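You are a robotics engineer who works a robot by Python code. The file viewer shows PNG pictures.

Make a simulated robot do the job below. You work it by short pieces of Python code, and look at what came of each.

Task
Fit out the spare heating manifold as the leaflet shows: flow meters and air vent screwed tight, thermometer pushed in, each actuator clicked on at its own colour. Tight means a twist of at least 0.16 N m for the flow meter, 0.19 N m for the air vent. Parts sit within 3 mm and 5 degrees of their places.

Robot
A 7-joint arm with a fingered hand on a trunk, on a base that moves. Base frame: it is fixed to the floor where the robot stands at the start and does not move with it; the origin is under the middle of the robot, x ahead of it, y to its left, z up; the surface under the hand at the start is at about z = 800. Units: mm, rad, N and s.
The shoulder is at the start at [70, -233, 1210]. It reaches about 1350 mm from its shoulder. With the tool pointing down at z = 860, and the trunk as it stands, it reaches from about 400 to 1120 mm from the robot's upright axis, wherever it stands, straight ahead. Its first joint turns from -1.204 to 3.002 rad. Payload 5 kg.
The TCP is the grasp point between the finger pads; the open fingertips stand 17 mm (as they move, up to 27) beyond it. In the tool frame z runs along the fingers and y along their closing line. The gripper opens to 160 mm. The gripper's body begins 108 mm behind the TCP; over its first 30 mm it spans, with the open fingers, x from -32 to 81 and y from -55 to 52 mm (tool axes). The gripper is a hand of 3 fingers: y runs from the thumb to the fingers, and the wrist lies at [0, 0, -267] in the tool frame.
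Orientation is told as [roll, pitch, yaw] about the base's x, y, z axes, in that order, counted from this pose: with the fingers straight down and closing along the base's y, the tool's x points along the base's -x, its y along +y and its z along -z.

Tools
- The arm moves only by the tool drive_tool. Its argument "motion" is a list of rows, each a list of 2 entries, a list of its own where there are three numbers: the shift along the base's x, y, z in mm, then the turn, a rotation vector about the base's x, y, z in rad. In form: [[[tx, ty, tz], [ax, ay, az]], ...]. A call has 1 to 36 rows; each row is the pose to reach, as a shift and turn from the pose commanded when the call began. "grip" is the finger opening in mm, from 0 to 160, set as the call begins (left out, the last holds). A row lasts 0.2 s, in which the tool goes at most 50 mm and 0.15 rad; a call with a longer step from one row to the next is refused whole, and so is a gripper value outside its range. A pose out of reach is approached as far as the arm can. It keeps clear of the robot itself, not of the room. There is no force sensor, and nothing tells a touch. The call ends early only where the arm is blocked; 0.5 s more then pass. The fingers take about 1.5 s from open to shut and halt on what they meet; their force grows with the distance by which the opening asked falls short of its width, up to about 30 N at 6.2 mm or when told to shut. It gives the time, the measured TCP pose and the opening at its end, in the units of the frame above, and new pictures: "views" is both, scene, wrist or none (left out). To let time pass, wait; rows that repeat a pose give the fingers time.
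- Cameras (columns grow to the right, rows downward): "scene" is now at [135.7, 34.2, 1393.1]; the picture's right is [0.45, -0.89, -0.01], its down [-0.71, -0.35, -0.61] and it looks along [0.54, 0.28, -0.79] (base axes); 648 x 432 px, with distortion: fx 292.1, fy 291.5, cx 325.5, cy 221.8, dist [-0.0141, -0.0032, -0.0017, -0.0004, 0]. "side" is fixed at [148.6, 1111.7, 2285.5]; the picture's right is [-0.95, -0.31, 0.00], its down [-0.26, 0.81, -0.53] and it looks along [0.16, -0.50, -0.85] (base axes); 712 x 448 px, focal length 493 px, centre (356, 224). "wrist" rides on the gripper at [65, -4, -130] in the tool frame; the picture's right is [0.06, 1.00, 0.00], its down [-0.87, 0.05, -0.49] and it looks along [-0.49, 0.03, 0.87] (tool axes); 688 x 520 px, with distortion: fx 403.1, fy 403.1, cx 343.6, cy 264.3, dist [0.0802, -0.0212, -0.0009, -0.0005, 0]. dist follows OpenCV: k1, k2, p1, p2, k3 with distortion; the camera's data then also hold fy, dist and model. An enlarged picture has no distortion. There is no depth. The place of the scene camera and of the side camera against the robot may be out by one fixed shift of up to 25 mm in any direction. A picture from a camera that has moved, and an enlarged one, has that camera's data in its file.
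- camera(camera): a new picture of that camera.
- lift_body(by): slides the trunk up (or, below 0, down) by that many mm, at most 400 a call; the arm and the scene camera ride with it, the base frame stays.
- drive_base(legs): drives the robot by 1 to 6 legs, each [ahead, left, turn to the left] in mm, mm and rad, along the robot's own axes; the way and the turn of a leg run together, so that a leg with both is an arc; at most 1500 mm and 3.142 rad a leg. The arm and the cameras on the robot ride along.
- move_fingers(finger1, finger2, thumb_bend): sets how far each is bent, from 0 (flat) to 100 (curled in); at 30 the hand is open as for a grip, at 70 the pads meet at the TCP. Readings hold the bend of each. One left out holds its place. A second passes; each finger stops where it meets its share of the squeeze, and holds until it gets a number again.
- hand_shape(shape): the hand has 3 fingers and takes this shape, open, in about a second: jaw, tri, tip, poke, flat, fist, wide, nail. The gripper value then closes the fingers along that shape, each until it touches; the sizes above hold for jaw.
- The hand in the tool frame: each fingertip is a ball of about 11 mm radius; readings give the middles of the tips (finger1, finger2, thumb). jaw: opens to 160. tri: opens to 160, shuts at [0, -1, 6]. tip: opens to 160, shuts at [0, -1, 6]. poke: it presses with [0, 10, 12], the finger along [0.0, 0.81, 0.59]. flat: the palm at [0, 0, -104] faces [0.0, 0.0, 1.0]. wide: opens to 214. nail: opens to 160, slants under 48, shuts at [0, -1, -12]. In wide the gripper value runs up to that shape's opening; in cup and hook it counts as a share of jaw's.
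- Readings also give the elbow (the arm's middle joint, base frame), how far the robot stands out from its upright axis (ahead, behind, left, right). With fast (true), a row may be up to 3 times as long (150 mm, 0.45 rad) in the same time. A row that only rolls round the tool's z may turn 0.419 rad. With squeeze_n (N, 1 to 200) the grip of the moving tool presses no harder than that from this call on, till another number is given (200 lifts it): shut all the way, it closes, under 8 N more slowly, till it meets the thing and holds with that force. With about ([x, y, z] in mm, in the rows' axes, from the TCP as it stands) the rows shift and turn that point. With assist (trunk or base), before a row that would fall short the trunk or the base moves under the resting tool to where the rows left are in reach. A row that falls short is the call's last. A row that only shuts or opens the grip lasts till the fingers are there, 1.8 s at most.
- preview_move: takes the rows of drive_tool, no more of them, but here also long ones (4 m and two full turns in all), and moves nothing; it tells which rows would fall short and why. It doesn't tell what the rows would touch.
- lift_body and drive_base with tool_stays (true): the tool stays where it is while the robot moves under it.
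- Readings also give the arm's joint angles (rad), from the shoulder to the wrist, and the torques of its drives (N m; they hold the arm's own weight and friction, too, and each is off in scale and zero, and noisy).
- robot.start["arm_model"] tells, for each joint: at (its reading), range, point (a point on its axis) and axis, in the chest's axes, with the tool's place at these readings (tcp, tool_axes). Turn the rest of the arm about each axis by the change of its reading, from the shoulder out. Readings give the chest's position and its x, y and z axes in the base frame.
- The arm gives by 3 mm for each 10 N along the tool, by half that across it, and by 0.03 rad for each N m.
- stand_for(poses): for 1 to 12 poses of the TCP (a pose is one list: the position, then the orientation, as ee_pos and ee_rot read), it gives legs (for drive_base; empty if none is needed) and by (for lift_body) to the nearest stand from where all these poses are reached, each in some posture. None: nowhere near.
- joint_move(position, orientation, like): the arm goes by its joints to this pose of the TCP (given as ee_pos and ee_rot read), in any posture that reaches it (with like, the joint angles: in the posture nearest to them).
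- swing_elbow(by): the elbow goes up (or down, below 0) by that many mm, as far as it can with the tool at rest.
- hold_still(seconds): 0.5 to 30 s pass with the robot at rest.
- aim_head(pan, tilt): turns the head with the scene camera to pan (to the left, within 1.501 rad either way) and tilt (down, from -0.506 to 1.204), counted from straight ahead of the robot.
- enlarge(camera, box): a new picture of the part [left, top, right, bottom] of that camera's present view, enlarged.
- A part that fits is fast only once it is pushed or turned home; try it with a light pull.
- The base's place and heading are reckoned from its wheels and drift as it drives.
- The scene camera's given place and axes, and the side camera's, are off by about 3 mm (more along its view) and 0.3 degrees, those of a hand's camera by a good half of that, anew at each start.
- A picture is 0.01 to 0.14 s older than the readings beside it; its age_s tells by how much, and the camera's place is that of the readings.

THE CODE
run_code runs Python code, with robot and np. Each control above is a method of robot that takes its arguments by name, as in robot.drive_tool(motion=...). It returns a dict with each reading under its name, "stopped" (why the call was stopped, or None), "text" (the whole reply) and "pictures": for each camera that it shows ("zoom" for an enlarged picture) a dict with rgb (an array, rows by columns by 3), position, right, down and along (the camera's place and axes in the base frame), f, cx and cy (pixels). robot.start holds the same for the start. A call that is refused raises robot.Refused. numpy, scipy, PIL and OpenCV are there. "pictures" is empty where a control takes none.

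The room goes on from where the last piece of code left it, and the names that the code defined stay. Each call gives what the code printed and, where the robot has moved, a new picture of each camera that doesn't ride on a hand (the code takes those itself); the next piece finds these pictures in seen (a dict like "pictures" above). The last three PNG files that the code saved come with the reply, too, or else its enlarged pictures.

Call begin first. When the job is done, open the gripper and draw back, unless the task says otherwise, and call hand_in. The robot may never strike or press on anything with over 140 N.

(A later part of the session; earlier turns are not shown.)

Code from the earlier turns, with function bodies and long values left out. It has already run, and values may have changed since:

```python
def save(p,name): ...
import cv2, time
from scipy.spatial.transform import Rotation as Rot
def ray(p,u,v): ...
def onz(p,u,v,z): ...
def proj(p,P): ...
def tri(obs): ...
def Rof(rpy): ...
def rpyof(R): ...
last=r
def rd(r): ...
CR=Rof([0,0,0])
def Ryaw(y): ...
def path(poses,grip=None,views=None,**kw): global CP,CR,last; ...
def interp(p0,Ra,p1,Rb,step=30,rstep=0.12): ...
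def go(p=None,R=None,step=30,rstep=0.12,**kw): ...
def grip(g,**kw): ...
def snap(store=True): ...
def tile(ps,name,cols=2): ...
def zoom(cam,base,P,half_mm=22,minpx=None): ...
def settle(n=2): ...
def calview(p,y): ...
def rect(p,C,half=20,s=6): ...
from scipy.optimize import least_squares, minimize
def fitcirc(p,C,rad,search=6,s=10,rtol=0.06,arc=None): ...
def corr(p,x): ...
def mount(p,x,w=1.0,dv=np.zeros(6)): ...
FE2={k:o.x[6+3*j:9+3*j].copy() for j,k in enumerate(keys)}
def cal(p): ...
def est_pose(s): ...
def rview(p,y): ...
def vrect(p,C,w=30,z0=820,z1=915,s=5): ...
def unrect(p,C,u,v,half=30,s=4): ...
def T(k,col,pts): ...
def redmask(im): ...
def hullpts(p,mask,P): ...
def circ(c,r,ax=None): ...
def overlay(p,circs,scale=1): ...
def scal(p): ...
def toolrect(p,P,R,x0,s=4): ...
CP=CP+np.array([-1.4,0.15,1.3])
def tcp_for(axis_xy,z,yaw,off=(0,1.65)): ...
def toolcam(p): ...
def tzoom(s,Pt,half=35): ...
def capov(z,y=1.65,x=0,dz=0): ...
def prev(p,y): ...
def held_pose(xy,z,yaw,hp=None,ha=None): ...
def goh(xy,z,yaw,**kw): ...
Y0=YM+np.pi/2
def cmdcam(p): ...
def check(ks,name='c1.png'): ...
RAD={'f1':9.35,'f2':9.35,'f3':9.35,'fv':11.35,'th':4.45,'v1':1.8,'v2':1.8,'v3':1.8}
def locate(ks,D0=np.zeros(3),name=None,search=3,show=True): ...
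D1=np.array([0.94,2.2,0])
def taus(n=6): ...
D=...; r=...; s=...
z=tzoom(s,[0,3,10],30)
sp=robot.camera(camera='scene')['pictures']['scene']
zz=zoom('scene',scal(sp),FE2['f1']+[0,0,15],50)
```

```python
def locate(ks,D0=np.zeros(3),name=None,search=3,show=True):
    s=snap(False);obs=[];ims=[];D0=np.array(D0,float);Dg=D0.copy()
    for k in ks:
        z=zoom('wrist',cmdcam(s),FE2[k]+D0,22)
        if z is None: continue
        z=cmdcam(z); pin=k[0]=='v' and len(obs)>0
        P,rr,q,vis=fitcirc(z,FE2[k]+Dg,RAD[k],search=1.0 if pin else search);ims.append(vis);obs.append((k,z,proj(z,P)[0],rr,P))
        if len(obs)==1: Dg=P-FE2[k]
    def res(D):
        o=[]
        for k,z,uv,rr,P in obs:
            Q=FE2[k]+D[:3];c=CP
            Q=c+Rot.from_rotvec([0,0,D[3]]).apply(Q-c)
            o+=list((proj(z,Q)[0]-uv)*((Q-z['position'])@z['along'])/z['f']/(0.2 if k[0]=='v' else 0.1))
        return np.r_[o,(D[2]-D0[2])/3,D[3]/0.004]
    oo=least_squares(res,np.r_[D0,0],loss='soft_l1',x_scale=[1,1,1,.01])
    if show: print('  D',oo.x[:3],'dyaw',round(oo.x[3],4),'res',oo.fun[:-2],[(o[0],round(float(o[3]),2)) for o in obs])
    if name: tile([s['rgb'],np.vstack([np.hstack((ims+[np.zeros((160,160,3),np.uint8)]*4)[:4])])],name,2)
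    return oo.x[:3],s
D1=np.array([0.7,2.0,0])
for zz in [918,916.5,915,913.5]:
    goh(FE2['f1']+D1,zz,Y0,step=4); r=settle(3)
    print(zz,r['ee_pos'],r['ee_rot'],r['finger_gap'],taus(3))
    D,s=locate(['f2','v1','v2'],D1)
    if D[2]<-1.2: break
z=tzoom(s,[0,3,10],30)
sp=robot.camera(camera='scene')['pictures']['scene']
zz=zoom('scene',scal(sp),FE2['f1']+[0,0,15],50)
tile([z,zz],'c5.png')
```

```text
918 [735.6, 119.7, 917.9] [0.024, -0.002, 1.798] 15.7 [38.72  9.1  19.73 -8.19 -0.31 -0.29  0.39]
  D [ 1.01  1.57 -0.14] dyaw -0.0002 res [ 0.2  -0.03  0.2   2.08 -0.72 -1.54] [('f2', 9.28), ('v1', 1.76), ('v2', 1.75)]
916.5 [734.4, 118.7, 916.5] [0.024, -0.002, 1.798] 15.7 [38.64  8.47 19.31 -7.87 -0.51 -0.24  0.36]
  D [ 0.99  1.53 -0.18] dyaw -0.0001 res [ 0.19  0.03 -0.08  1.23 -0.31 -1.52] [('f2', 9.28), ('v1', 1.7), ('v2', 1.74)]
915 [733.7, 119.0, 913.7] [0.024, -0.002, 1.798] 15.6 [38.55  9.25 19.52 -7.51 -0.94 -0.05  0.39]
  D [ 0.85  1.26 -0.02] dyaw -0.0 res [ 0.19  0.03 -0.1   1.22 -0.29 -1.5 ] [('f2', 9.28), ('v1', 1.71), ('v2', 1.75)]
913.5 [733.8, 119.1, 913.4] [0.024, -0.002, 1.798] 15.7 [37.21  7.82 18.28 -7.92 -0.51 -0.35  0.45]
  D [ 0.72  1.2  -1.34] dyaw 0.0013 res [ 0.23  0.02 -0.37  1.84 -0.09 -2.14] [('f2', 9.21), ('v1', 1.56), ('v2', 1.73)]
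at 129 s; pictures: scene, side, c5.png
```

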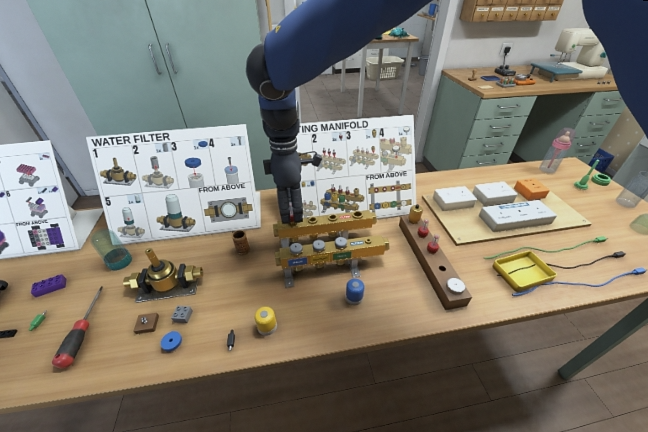

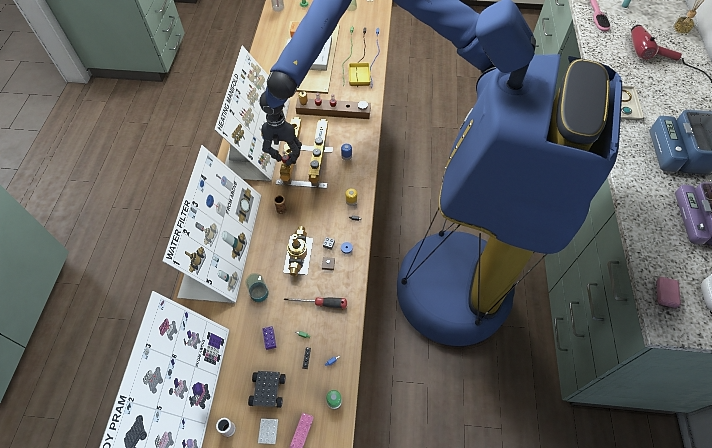

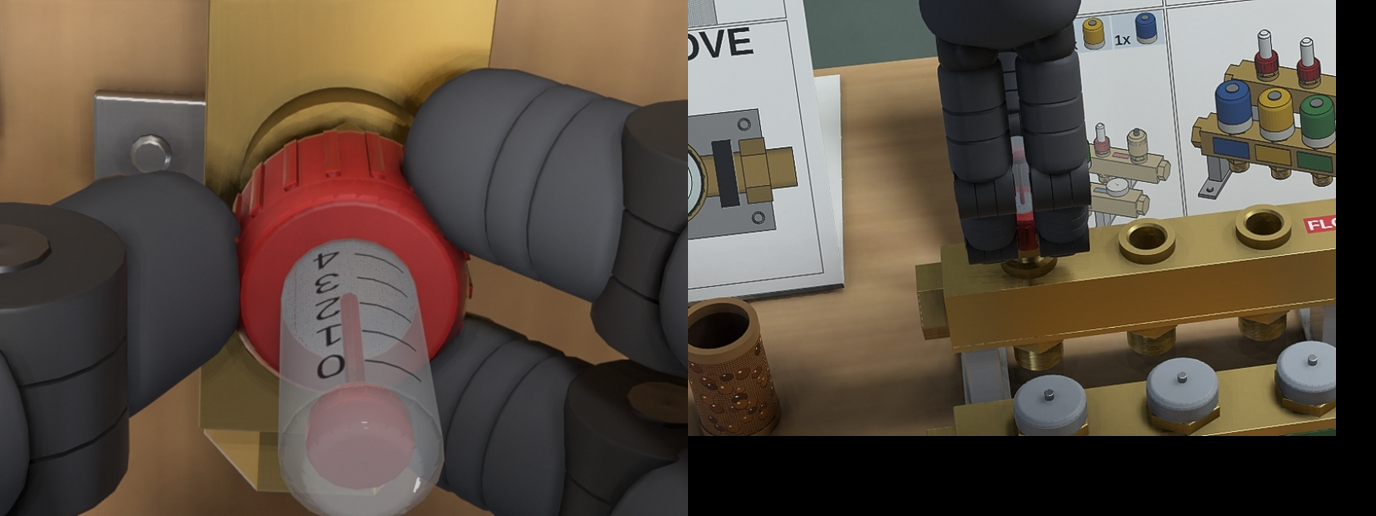

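```python
def turn(xy,z0,z1,y0,y1,rstep=0.14,**kw):
    n=max(1,int(np.ceil(abs(y1-y0)/rstep)))
    return path([held_pose(xy,z0+(z1-z0)*k/n,y0+(y1-y0)*k/n) for k in range(1,n+1)],**kw)
def tq(n=4):
    T=np.array([path([(CP.copy(),CR)])['joint torques'] for _ in range(n)]);return T.mean(0)
def capview(half=30):
    s=snap(False);return tzoom(s,[0,3,5],half)
AX=(FE2['f1']+D1)[:2]
yaw=Y0;ims=[capview()]
for k in range(4):
    r=turn(AX,913.5,913.5,yaw,yaw-0.39);yaw-=0.39
    t=tq(5);print(round(yaw,3),last['ee_pos'],last['ee_rot'],last['finger_gap'],t)
    ims.append(capview())
D,s=locate(['f2','v1','v2'],D1)
tile([ims[0],ims[2],ims[4],s],'c6.png')
```

```text
1.407 [734.4, 117.6, 914.0] [0.025, 0.001, 1.403] 16.0 [37.56  7.41 18.57 -5.96 -1.59  0.38  0.46]
1.017 [734.1, 116.0, 914.3] [0.026, -0.005, 1.02] 16.0 [37.7   6.27 19.11 -6.46 -1.32 -0.28  0.41]
0.627 [733.0, 115.2, 914.1] [0.029, -0.004, 0.625] 16.0 [37.68  3.44 22.82 -5.57  0.05  0.2   0.45]
0.237 [733.6, 113.6, 913.4] [0.028, 0.001, 0.237] 16.7 [38.67  3.1  25.52 -4.63  0.03  0.53  0.41]
  D [-0.68  1.98 -0.  ] dyaw -0.0 res [0. 0.] [('f2', 9.23)]
at 139 s; pictures: scene, side, c6.png
```

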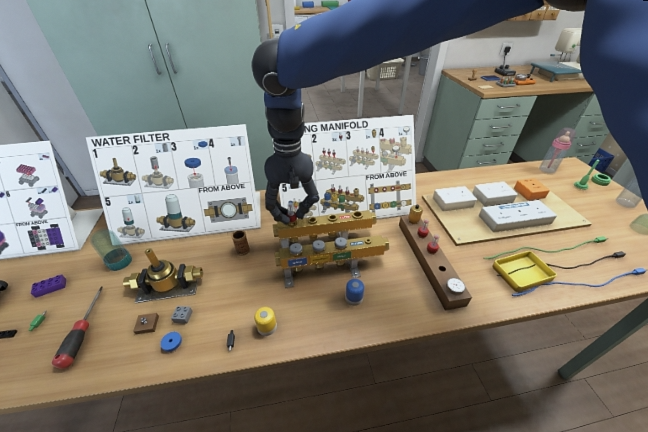

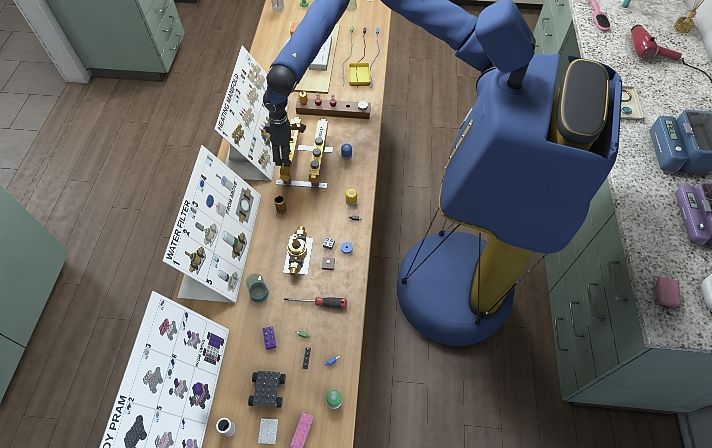

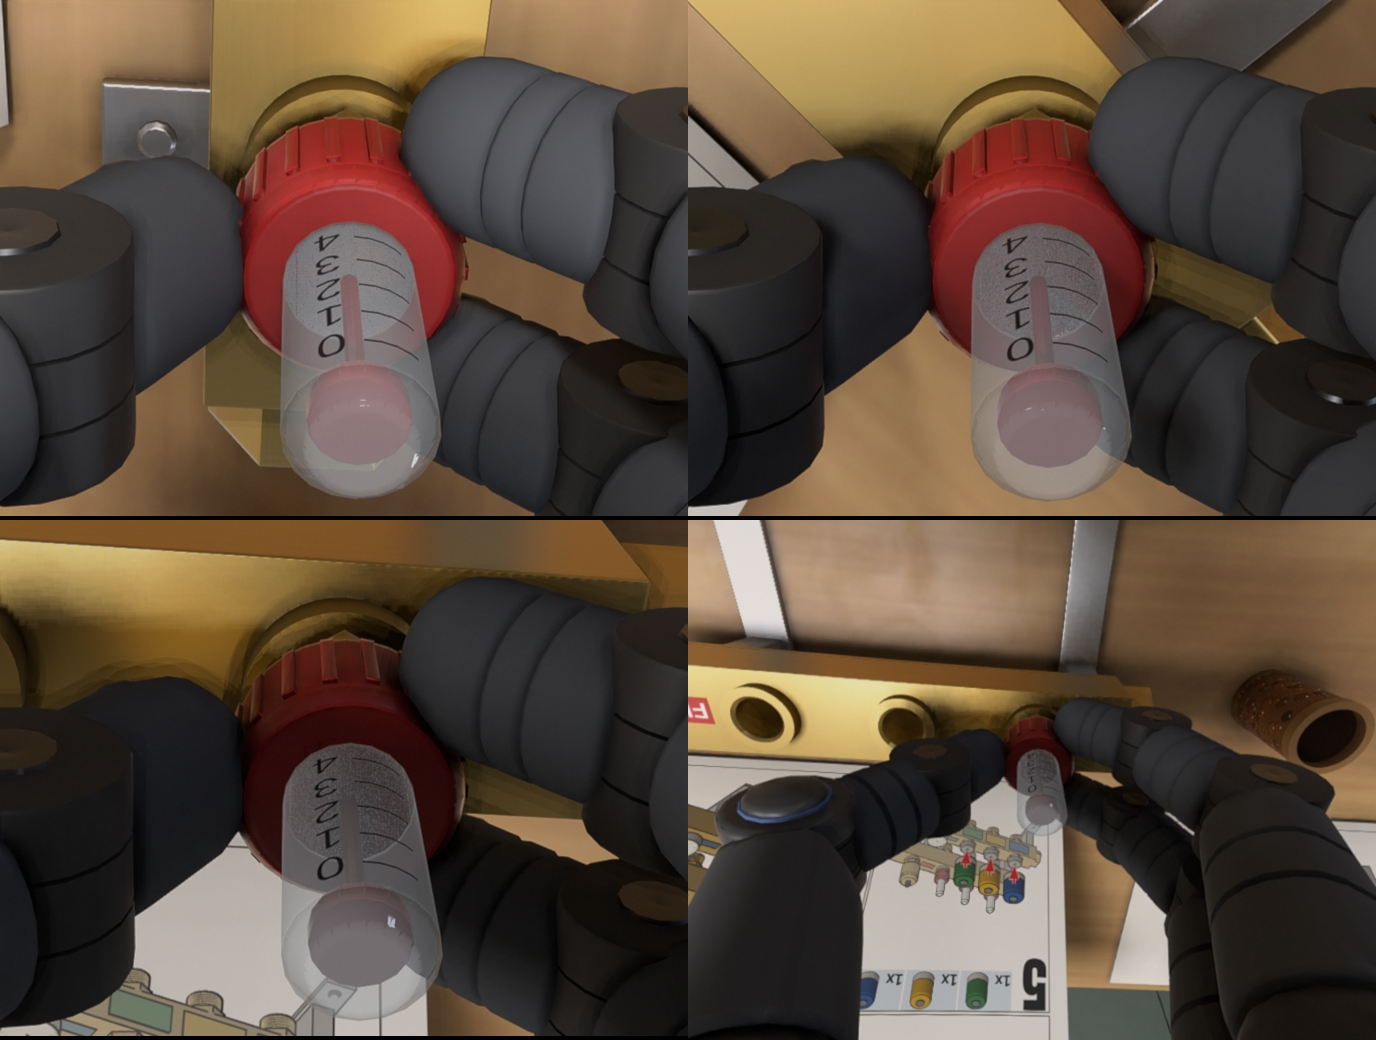

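```python
ims=[]
for k in range(4):
    r=turn(AX,913.2,913.0,yaw,yaw-0.35);yaw-=0.35
    t=tq(5);print(round(yaw,3),last['ee_pos'],last['ee_rot'],last['finger_gap'],t,last['joint angles'][6])
    ims.append(capview())
D,s=locate(['f2','f3','v1'],D1)
sp=robot.camera(camera='scene')['pictures']['scene']
zz=zoom('scene',scal(sp),FE2['f1']+[0,0,15],50)
tile([ims[1],ims[3],s,zz],'c7.png')
```

```text
-0.113 [731.3, 114.1, 913.8] [0.029, 0.002, -0.114] 16.9 [37.56  2.7  24.43 -4.91  0.    0.3   0.42] 1.669
-0.463 [730.1, 114.0, 913.6] [0.024, 0.001, -0.468] 17.2 [39.26  3.54 26.02 -4.61 -0.45  0.28  0.45] 2.014
-0.813 [728.3, 115.3, 913.5] [0.026, 0.004, -0.814] 17.2 [38.91  0.1  29.08 -4.13  1.35  0.39  0.44] 2.354
-1.163 [727.7, 114.8, 913.4] [0.027, 0.003, -1.168] 17.2 [39.06  1.   28.46 -4.66  1.53  0.01  0.48] 2.719
  D [ 0.54  2.22 -1.51] dyaw 0.0063 res [-0.48  1.16  0.39 -0.38  0.15 -1.3 ] [('f2', 9.24), ('f3', 9.24), ('v1', 1.78)]
at 149 s; pictures: scene, side, c7.png
```

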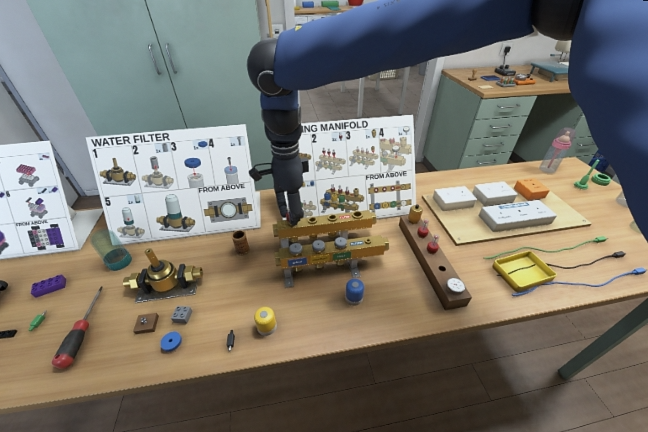

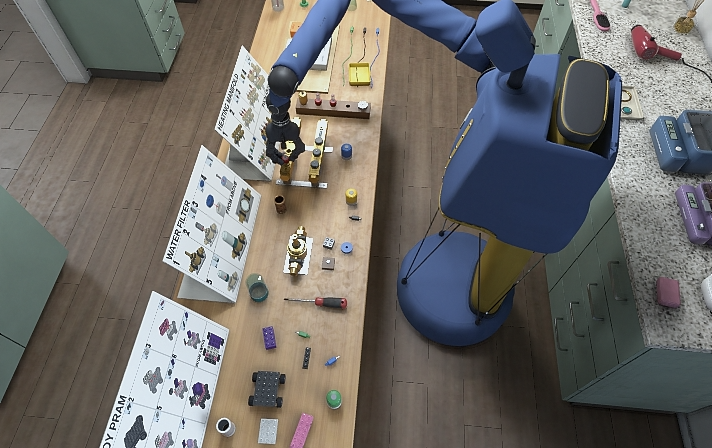

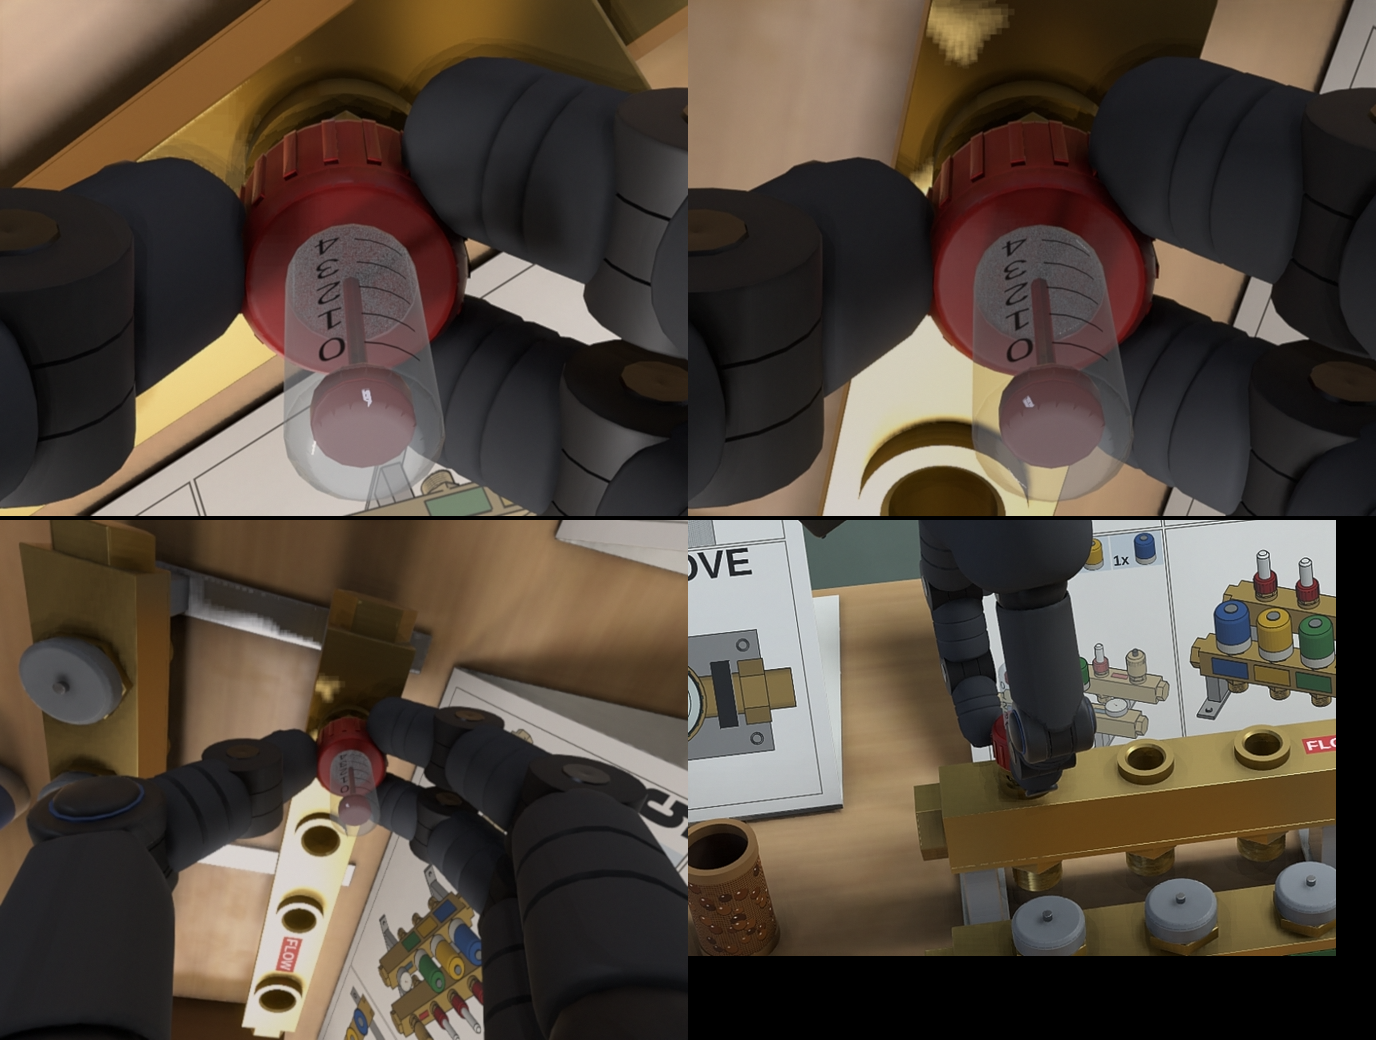

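```python
turn(AX,913,914.3,yaw,yaw)
r=grip(38); rd(r)
HP=np.array([0,3.0,0.]);HA=np.array([0,0,1.])
turn(AX,914.3,913,yaw,0.1,rstep=0.3)
r=settle(2);rd(r)
def sview(P,half=45):
    sp=robot.camera(camera='scene')['pictures']['scene']
    return scal(zoom('scene',scal(sp),P,half))
zA=sview(FE2['f1']+[0,0,20])
cA=capview()
turn(AX,913,913,0.1,4.0,rstep=0.35);yaw=4.0
r=settle(2);rd(r)
cB=capview()
tile([zA,overlay(cA,[circ([0,3,15.5],13),circ([0,3,0.5],13),circ([0,3,-29.5],5)]),overlay(cB,[circ([0,3,15.5],13),circ([0,3,0.5],13),circ([0,3,-29.5],5)])],'c8.png')
```

```text
t 150.4 pos [727.9, 117.8, 914.1] rot [0.025, 0.004, -1.166] gap 38.1 stopped None
  tips [[14.7, 30.0, 6.0], [-14.6, 30.1, 6.1], [0.6, -30.3, 5.3]] bend [60.0, 60.0, 61.0] q [1.93, 0.154, -1.918, 1.709, -1.222, 0.288, 2.716] tau [40.78, 3.96, 26.8, -6.01, -0.2, -0.4, 0.33]
t 152.5 pos [730.9, 115.4, 912.7] rot [-0.001, 0.005, 0.097] gap 38.5 stopped None
  tips [[14.7, 30.0, 6.0], [-14.6, 30.1, 6.1], [0.1, -30.8, 4.9]] bend [60.0, 60.0, 60.0] q [2.035, 0.099, -2.075, 1.703, -1.065, 0.398, 1.491] tau [39.4, 6.35, 23.48, -7.43, -0.52, -0.25, 0.43]
t 156.1 pos [729.4, 119.5, 913.2] rot [-0.003, 0.001, -2.283] gap 38.5 stopped None
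  tips [[14.7, 30.0, 6.0], [-14.6, 30.1, 6.1], [0.1, -30.8, 4.9]] bend [60.0, 60.0, 60.0] q [2.293, -0.103, -2.464, 1.752, -0.517, 0.56, -2.175] tau [35.5, 12.5, 13.37, -7.94, -0.37, -0.45, 0.52]
at 156 s; pictures: scene, side, c8.png
```

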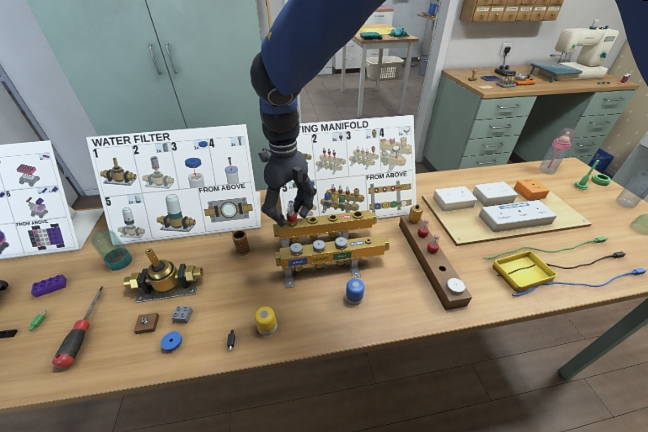

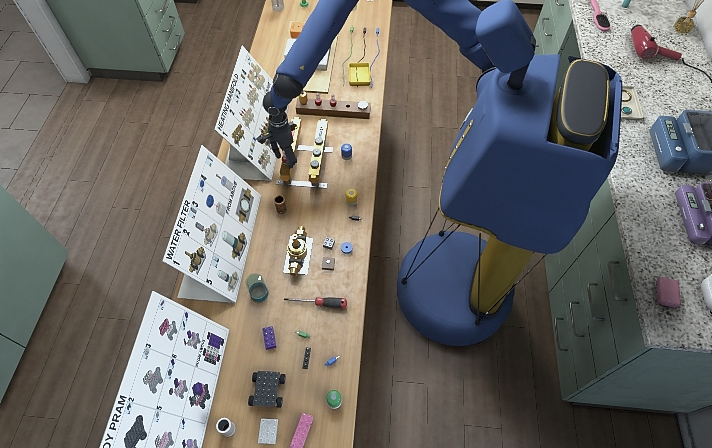

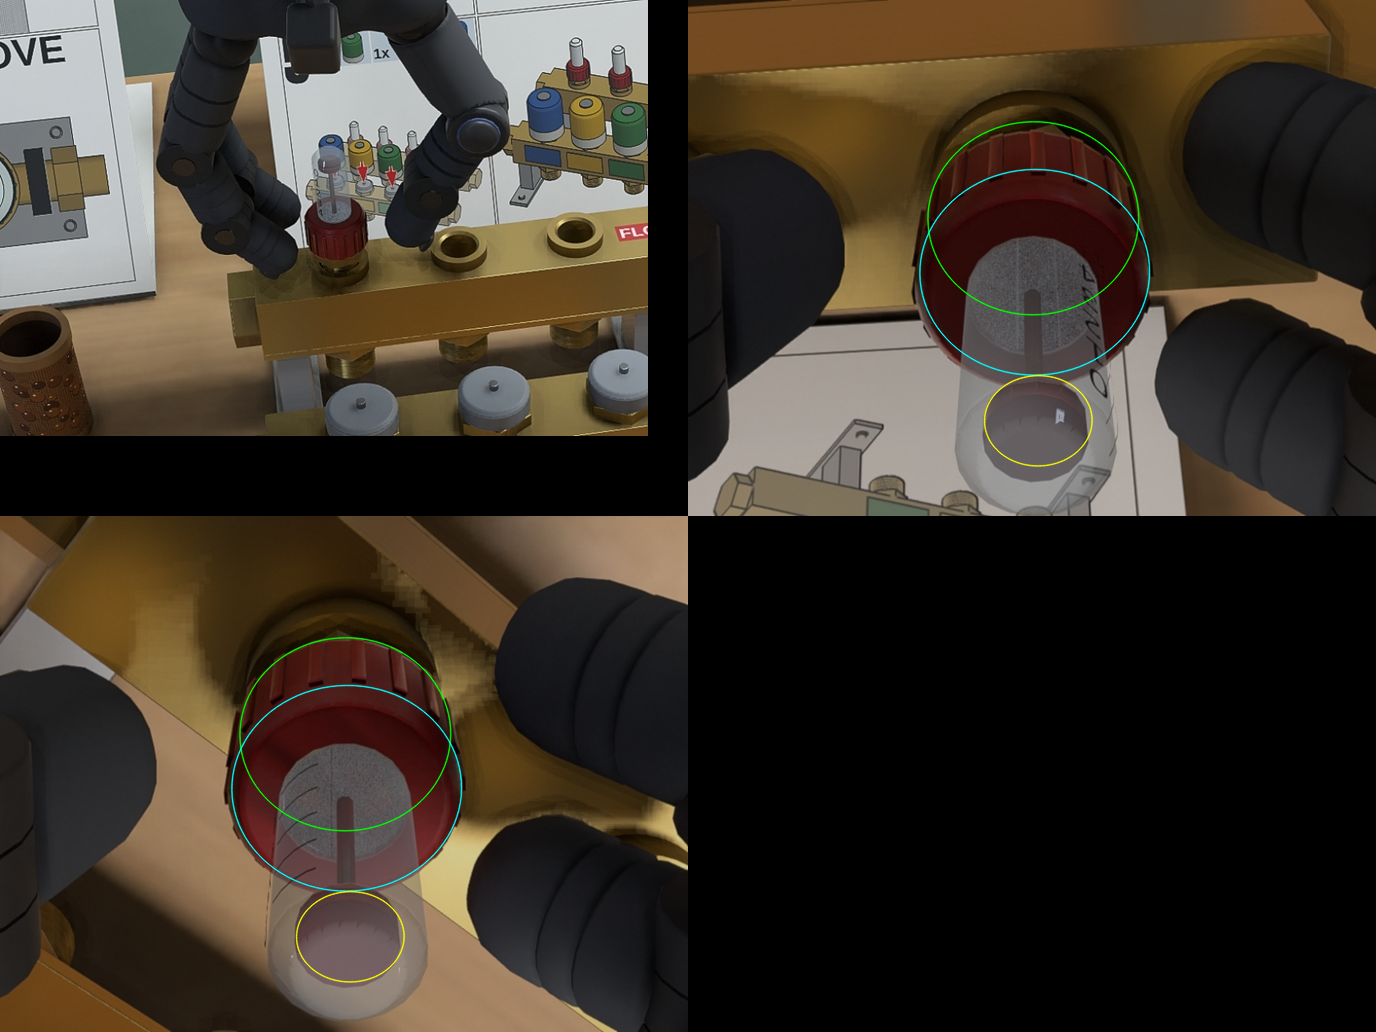

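```python
def stroke(xy,z0,z1,y0,y1,step=0.3,thr=0.13,base=0.42,n=4,verbose=True):
    global yaw
    N=max(1,int(np.ceil((y0-y1)/step)));yaw=y0;zp=z0
    for k in range(1,N+1):
        yn=y0+(y1-y0)*k/N;zn=z0+(z1-z0)*k/N
        turn(xy,zp,zn,yaw,yn);yaw=yn;zp=zn
        t=tq(n)
        if t[6]-base>thr: t=(t+2*tq(2*n))/3
        if verbose: print(round(yaw,2),last['ee_pos'],round(float((last['ee_rot'][2]-yaw+np.pi)%(2*np.pi)-np.pi),3),last['finger_gap'],t)
        if t[6]-base>thr: return True
    return False
print('free',tq(10))
r=grip(0,squeeze_n=15);settle(2)
turn(AX,913,912,yaw,yaw);print('held',tq(6))
c0=capview()
hit=stroke(AX,912,911,4.0,-1.1,step=0.35)
tile([c0,capview()],'c9.png')
```

```text
free [36.27 12.84 12.88 -9.01 -0.29 -0.41  0.45]
held [36.45 11.9  13.63 -8.82 -0.28 -0.34  0.39]
3.66 [729.5, 121.2, 913.2] 0.002 17.9 [37.95  9.34 18.62 -7.31 -0.45 -0.29  0.46]
3.32 [730.9, 120.8, 914.4] -0.003 17.9 [36.83  6.28 19.69 -6.52 -0.34  0.02  0.44]
2.98 [731.2, 120.5, 913.2] 0.0 17.9 [38.89  8.07 19.16 -6.7  -1.63 -0.23  0.43]
2.64 [732.5, 120.4, 912.8] 0.003 17.9 [38.75  5.58 22.15 -5.16 -1.07  0.31  0.4 ]
2.3 [733.3, 120.1, 912.9] -0.006 18.0 [37.96  4.14 21.83 -5.38 -0.7  -0.02  0.37]
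1.96 [733.5, 118.5, 912.6] 0.004 18.0 [38.29  4.46 21.65 -5.62 -1.39 -0.03  0.4 ]
1.62 [735.7, 118.4, 912.9] -0.001 18.0 [38.8   3.78 23.32 -5.43 -0.85 -0.21  0.44]
1.28 [734.6, 116.9, 913.2] -0.001 18.4 [38.1   2.65 23.47 -4.84 -0.61  0.05  0.41]
0.94 [733.7, 116.1, 912.5] -0.002 18.4 [38.65  1.95 26.16 -3.84 -0.27  0.65  0.47]
0.6 [733.4, 114.3, 911.6] -0.003 18.2 [38.52  0.92 25.77 -4.19  0.04  0.31  0.36]
0.26 [731.6, 114.5, 911.8] -0.005 17.9 [37.4   0.47 25.15 -3.89  0.59  0.41  0.39]
-0.08 [730.2, 114.6, 911.7] -0.001 17.7 [37.67  2.3  24.59 -4.13 -0.37  0.76  0.43]
-0.42 [730.2, 115.0, 912.3] -0.002 17.7 [37.7   2.22 23.77 -4.2  -0.36  0.27  0.42]
-0.76 [728.8, 116.3, 912.5] -0.001 17.7 [38.18  1.35 28.25 -4.42  1.03  0.45  0.46]
-1.1 [727.8, 116.1, 911.3] 0.005 17.7 [39.87  3.23 26.51 -5.44  0.15 -0.2   0.37]
at 195 s; pictures: scene, side, c9.png
```

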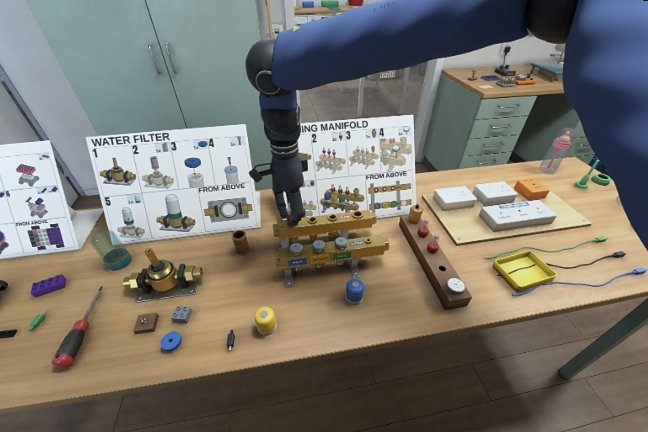

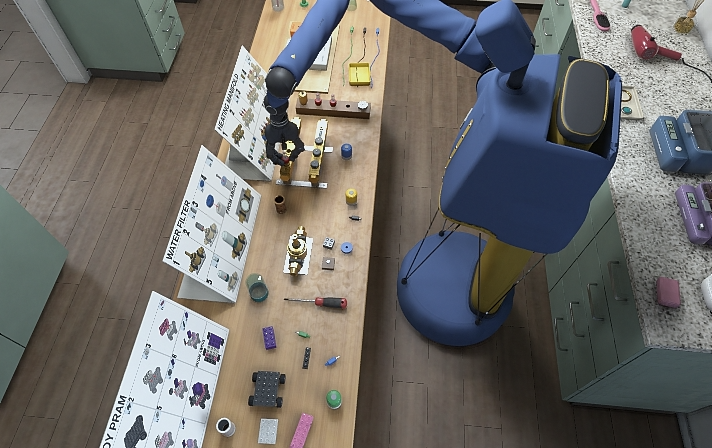

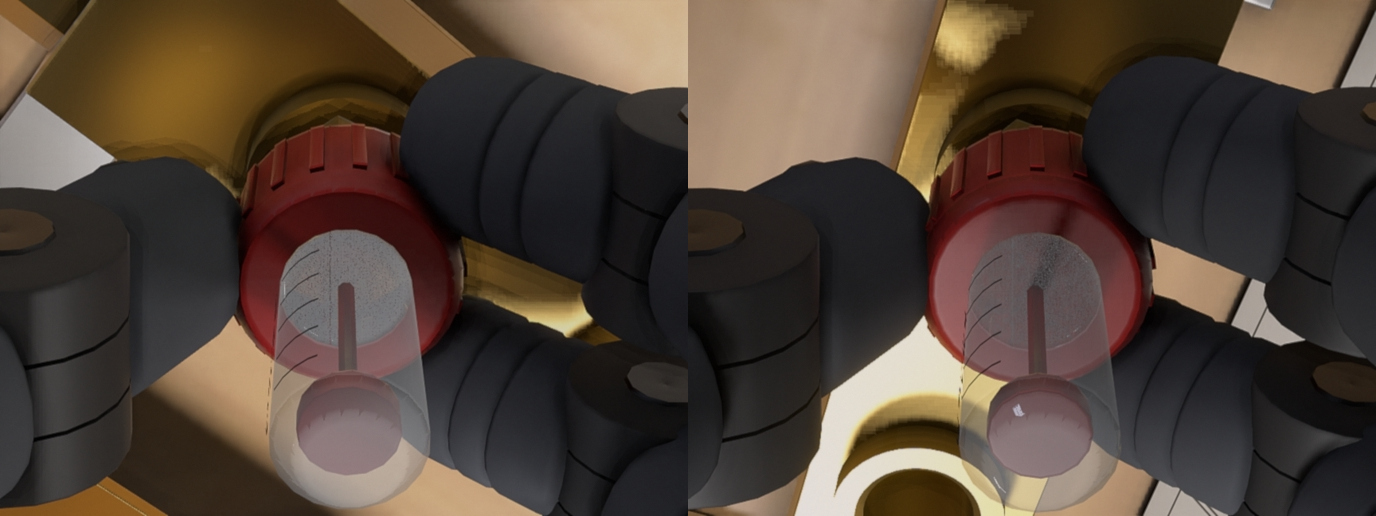

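```python
D,s=locate(['f2','f3','v1'],D1)
turn(AX,911,912,yaw,yaw)
r=grip(38)
turn(AX,912,913,yaw,0.1,rstep=0.3);r=settle(2)
zB=sview(FE2['f1']+[0,0,20]);cB=capview()
def crop(p,b,k=3): return cv2.resize(p['rgb'][b[1]:b[3],b[0]:b[2]],None,fx=k,fy=k,interpolation=cv2.INTER_CUBIC)
tile([crop(zA,(270,130,410,300),4),crop(zB,(270,130,410,300),4)],'d1.png')
```

```text
D [ 0.35  1.73 -1.73] dyaw -0.0001 res [-1.31  0.64  0.98 -0.18  0.19 -1.02] [('f2', 9.22), ('f3', 9.22), ('v1', 1.7)]
at 198 s; pictures: scene, side, d1.png
```

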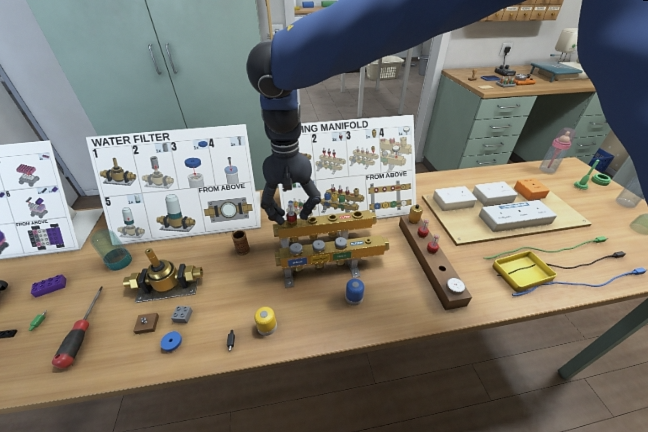

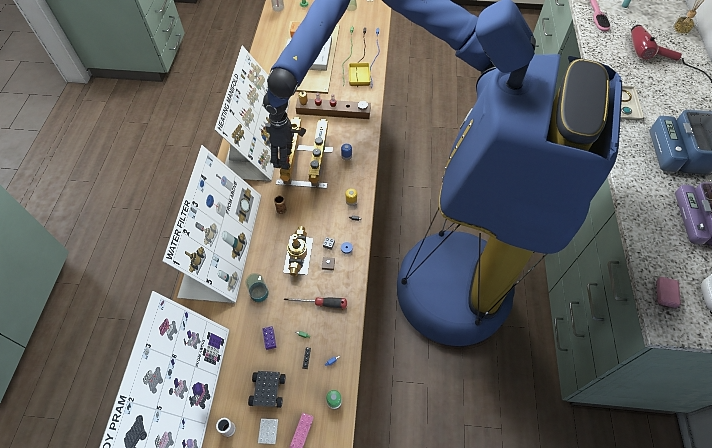

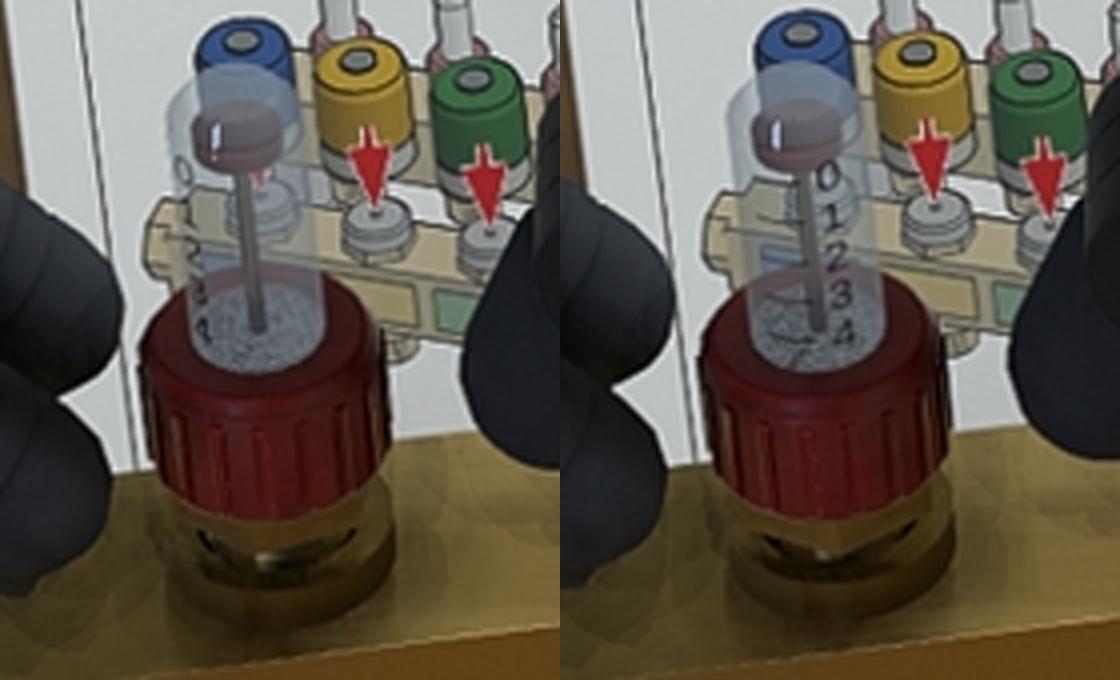

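```python
turn(AX,913,912,0.1,4.0,rstep=0.35);yaw=4.0
r=settle(2)
r=grip(0,squeeze_n=15);settle(2)
turn(AX,912,911.3,yaw,yaw);print('held',tq(6))
c0=capview()
hit=stroke(AX,911.3,910.3,4.0,-1.1,step=0.22)
print(hit,yaw)
tile([c0,capview()],'d2.png')
```

```text
held [35.51 11.53 13.85 -8.49 -0.11 -0.28  0.39]
3.79 [729.5, 120.3, 909.8] 0.001 18.2 [36.21  9.55 16.15 -8.26 -0.35 -0.36  0.42]
3.58 [730.2, 120.0, 910.5] 0.003 18.2 [37.44  9.22 16.48 -7.09 -1.56 -0.32  0.4 ]
3.36 [731.5, 120.6, 910.7] 0.003 17.0 [36.85  6.95 17.06 -5.85 -1.68  0.11  0.46]
3.15 [730.5, 121.2, 911.5] 0.002 16.7 [37.01  7.39 18.01 -6.34 -1.58 -0.08  0.41]
2.94 [732.1, 120.2, 911.7] 0.002 16.5 [37.31  6.08 19.16 -5.33 -1.67  0.43  0.43]
2.73 [732.4, 121.7, 911.0] 0.003 16.5 [37.73  6.27 19.93 -6.   -1.48 -0.08  0.44]
2.51 [733.9, 118.7, 910.6] 0.004 16.5 [37.57  6.64 19.67 -6.25 -1.93 -0.18  0.38]
2.3 [734.4, 118.3, 910.6] 0.003 16.7 [37.96  5.54 20.   -5.47 -2.02 -0.04  0.51]
2.09 [734.3, 119.5, 911.2] 0.003 16.7 [37.12  5.23 19.74 -5.25 -1.88  0.09  0.49]
1.88 [734.8, 118.9, 911.4] 0.003 16.7 [39.58  5.77 22.35 -5.3  -2.09 -0.01  0.45]
1.66 [734.7, 117.1, 910.7] 0.002 16.7 [39.19  5.11 22.06 -4.03 -2.58  0.63  0.39]
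1.45 [734.5, 116.4, 910.1] 0.0 16.7 [38.8   4.34 22.29 -3.68 -2.16  0.58  0.39]
1.24 [734.7, 115.8, 911.2] -0.004 16.7 [37.97  2.14 23.8  -3.42 -0.96  0.55  0.41]
1.03 [734.9, 114.8, 912.1] -0.005 16.7 [37.87  3.38 24.33 -3.73 -1.01  0.5   0.43]
0.81 [734.0, 115.8, 910.6] 0.0 17.5 [38.73  2.77 24.37 -3.82 -0.94  0.48  0.35]
0.6 [733.6, 114.7, 910.9] -0.002 17.5 [40.07  2.09 26.64 -4.26 -0.54  0.28  0.41]
0.39 [733.0, 114.6, 910.6] -0.003 17.5 [38.59  1.69 25.29 -3.61 -0.67  0.76  0.46]
0.18 [731.3, 114.4, 910.4] -0.001 17.7 [39.26  0.38 27.39 -4.22  0.23  0.67  0.48]
-0.04 [731.0, 114.6, 910.4] -0.002 17.0 [38.48  1.99 26.36 -3.68 -0.02  0.65  0.41]
-0.25 [729.9, 113.2, 911.2] -0.003 16.4 [39.21  2.79 25.57 -5.58 -0.02 -0.31  0.39]
-0.46 [730.1, 113.1, 911.1] 0.001 16.2 [40.24  2.39 27.18 -5.07  0.45 -0.16  0.44]
-0.67 [728.6, 114.8, 910.8] 0.002 16.1 [39.97  3.77 25.87 -5.97  0.14 -0.46  0.47]
-0.89 [729.3, 115.3, 909.5] 0.001 16.1 [40.64  4.69 25.35 -5.65 -0.57 -0.7   0.34]
-1.1 [727.0, 115.7, 909.1] -0.001 16.2 [40.53  4.63 24.85 -5.58 -1.11 -0.42  0.41]
False -1.0999999999999996
at 254 s; pictures: scene, side, d2.png
```

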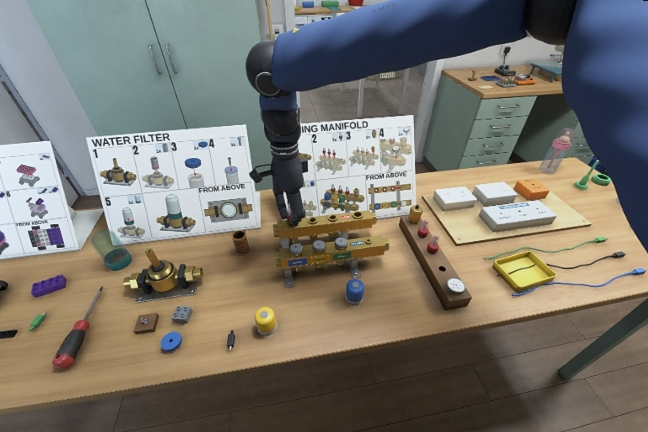

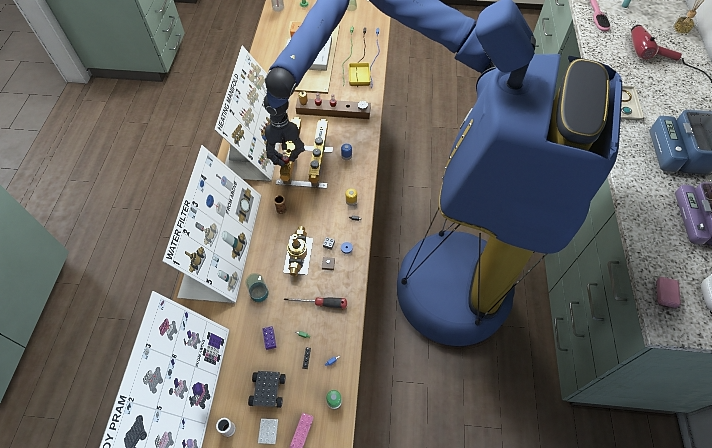

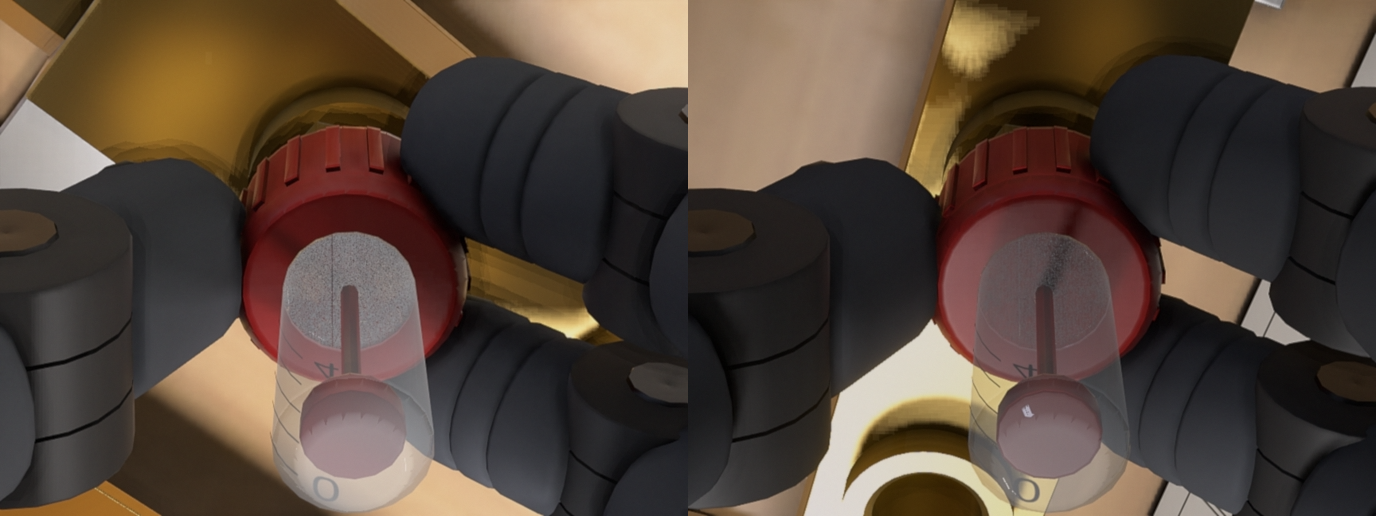

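```python
D,s=locate(['f2','f3','v1'],D1)
turn(AX,910.3,911,yaw,yaw)
r=grip(38)
turn(AX,911,913,yaw,0.1,rstep=0.3);r=settle(2)
zC=sview(FE2['f1']+[0,0,20])
turn(AX,913,911,0.1,4.0,rstep=0.35);yaw=4.0
r=settle(2)
r=grip(0,squeeze_n=15);settle(2)
turn(AX,911,910.3,yaw,yaw);print('held',tq(6))
c0=capview()
hit=stroke(AX,910.3,909.5,4.0,-1.1,step=0.22)
print(hit,yaw)
tile([crop(zC,(270,130,410,300),3),c0,capview()],'d3.png')
```

```text
D [ 1.28  2.32 -1.6 ] dyaw 0.0042 res [-1.59  0.17  0.67  0.27  0.71 -1.56] [('f2', 9.23), ('f3', 9.22), ('v1', 1.68)]
held [36.86 12.99 11.78 -9.93 -0.81 -0.99  0.38]
3.79 [728.4, 119.3, 910.6] -0.006 16.8 [38.55 10.17 17.07 -9.78 -0.26 -1.21  0.32]
3.58 [728.7, 119.6, 910.5] 0.001 16.8 [38.73 10.11 16.6  -8.7  -1.18 -1.06  0.44]
3.36 [730.1, 120.6, 910.4] -0.001 16.8 [38.99 10.44 17.44 -8.89 -1.66 -1.22  0.48]
3.15 [730.6, 121.0, 910.3] -0.001 16.8 [39.49  8.81 18.51 -8.59 -1.37 -1.03  0.41]
2.94 [730.4, 119.9, 910.8] 0.001 16.8 [39.73 10.85 16.98 -8.68 -2.72 -1.07  0.45]
2.73 [730.7, 120.9, 910.6] -0.003 16.8 [39.91  9.64 18.12 -9.33 -2.14 -1.42  0.43]
2.51 [732.3, 120.8, 910.2] -0.006 16.8 [40.33  9.74 19.54 -8.24 -2.3  -1.42  0.44]
2.3 [733.0, 121.1, 910.5] -0.003 16.8 [40.03  9.39 19.   -7.82 -2.94 -1.23  0.43]
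2.09 [733.6, 119.6, 909.8] 0.0 16.8 [40.96 10.22 18.53 -7.75 -3.59 -1.15  0.46]
1.88 [733.9, 119.1, 909.7] -0.003 16.8 [40.42  8.3  19.95 -6.11 -3.43 -0.47  0.37]
1.66 [734.1, 119.5, 909.8] -0.003 16.8 [39.49  8.43 20.61 -5.73 -3.28 -0.4   0.43]
1.45 [734.8, 118.5, 910.1] -0.005 16.8 [39.88  9.25 19.57 -4.29 -4.8   0.13  0.42]
1.24 [734.4, 118.0, 910.0] -0.004 16.8 [39.52  7.21 20.36 -4.29 -4.49  0.3   0.39]
1.03 [736.1, 115.9, 910.9] -0.008 16.8 [41.55  7.81 23.16 -4.6  -4.18  0.33  0.43]
0.81 [734.8, 116.5, 910.6] -0.003 16.3 [39.95  5.56 22.77 -4.61 -2.81  0.27  0.42]
0.6 [734.3, 115.5, 910.1] -0.001 16.3 [39.61  5.64 22.69 -4.55 -2.96  0.17  0.38]
0.39 [734.0, 113.9, 910.3] -0.008 16.2 [39.32  4.39 23.14 -3.68 -2.96  0.88  0.39]
0.18 [733.8, 113.4, 909.0] -0.005 16.2 [39.9   2.83 26.11 -3.85 -1.61  0.82  0.41]
-0.04 [732.0, 114.1, 909.8] -0.005 16.2 [39.48  3.07 26.32 -3.   -1.67  1.19  0.45]
-0.25 [730.7, 112.9, 910.6] -0.004 16.1 [40.56  3.06 26.77 -3.92 -1.85  0.73  0.35]
-0.46 [731.0, 114.0, 910.5] 0.0 15.9 [40.61  3.97 26.17 -4.87 -1.2   0.39  0.4 ]
-0.67 [729.7, 113.1, 909.2] -0.006 15.9 [40.76  1.57 29.43 -4.92  0.48  0.28  0.39]
-0.89 [728.6, 114.4, 911.6] -0.004 16.0 [40.44  2.23 29.26 -4.93  0.62  0.28  0.41]
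-1.1 [729.4, 114.8, 909.1] -0.001 15.7 [41.48  2.4  30.36 -5.78  1.23 -0.4   0.42]
False -1.0999999999999996
at 311 s; pictures: scene, side, d3.png
```

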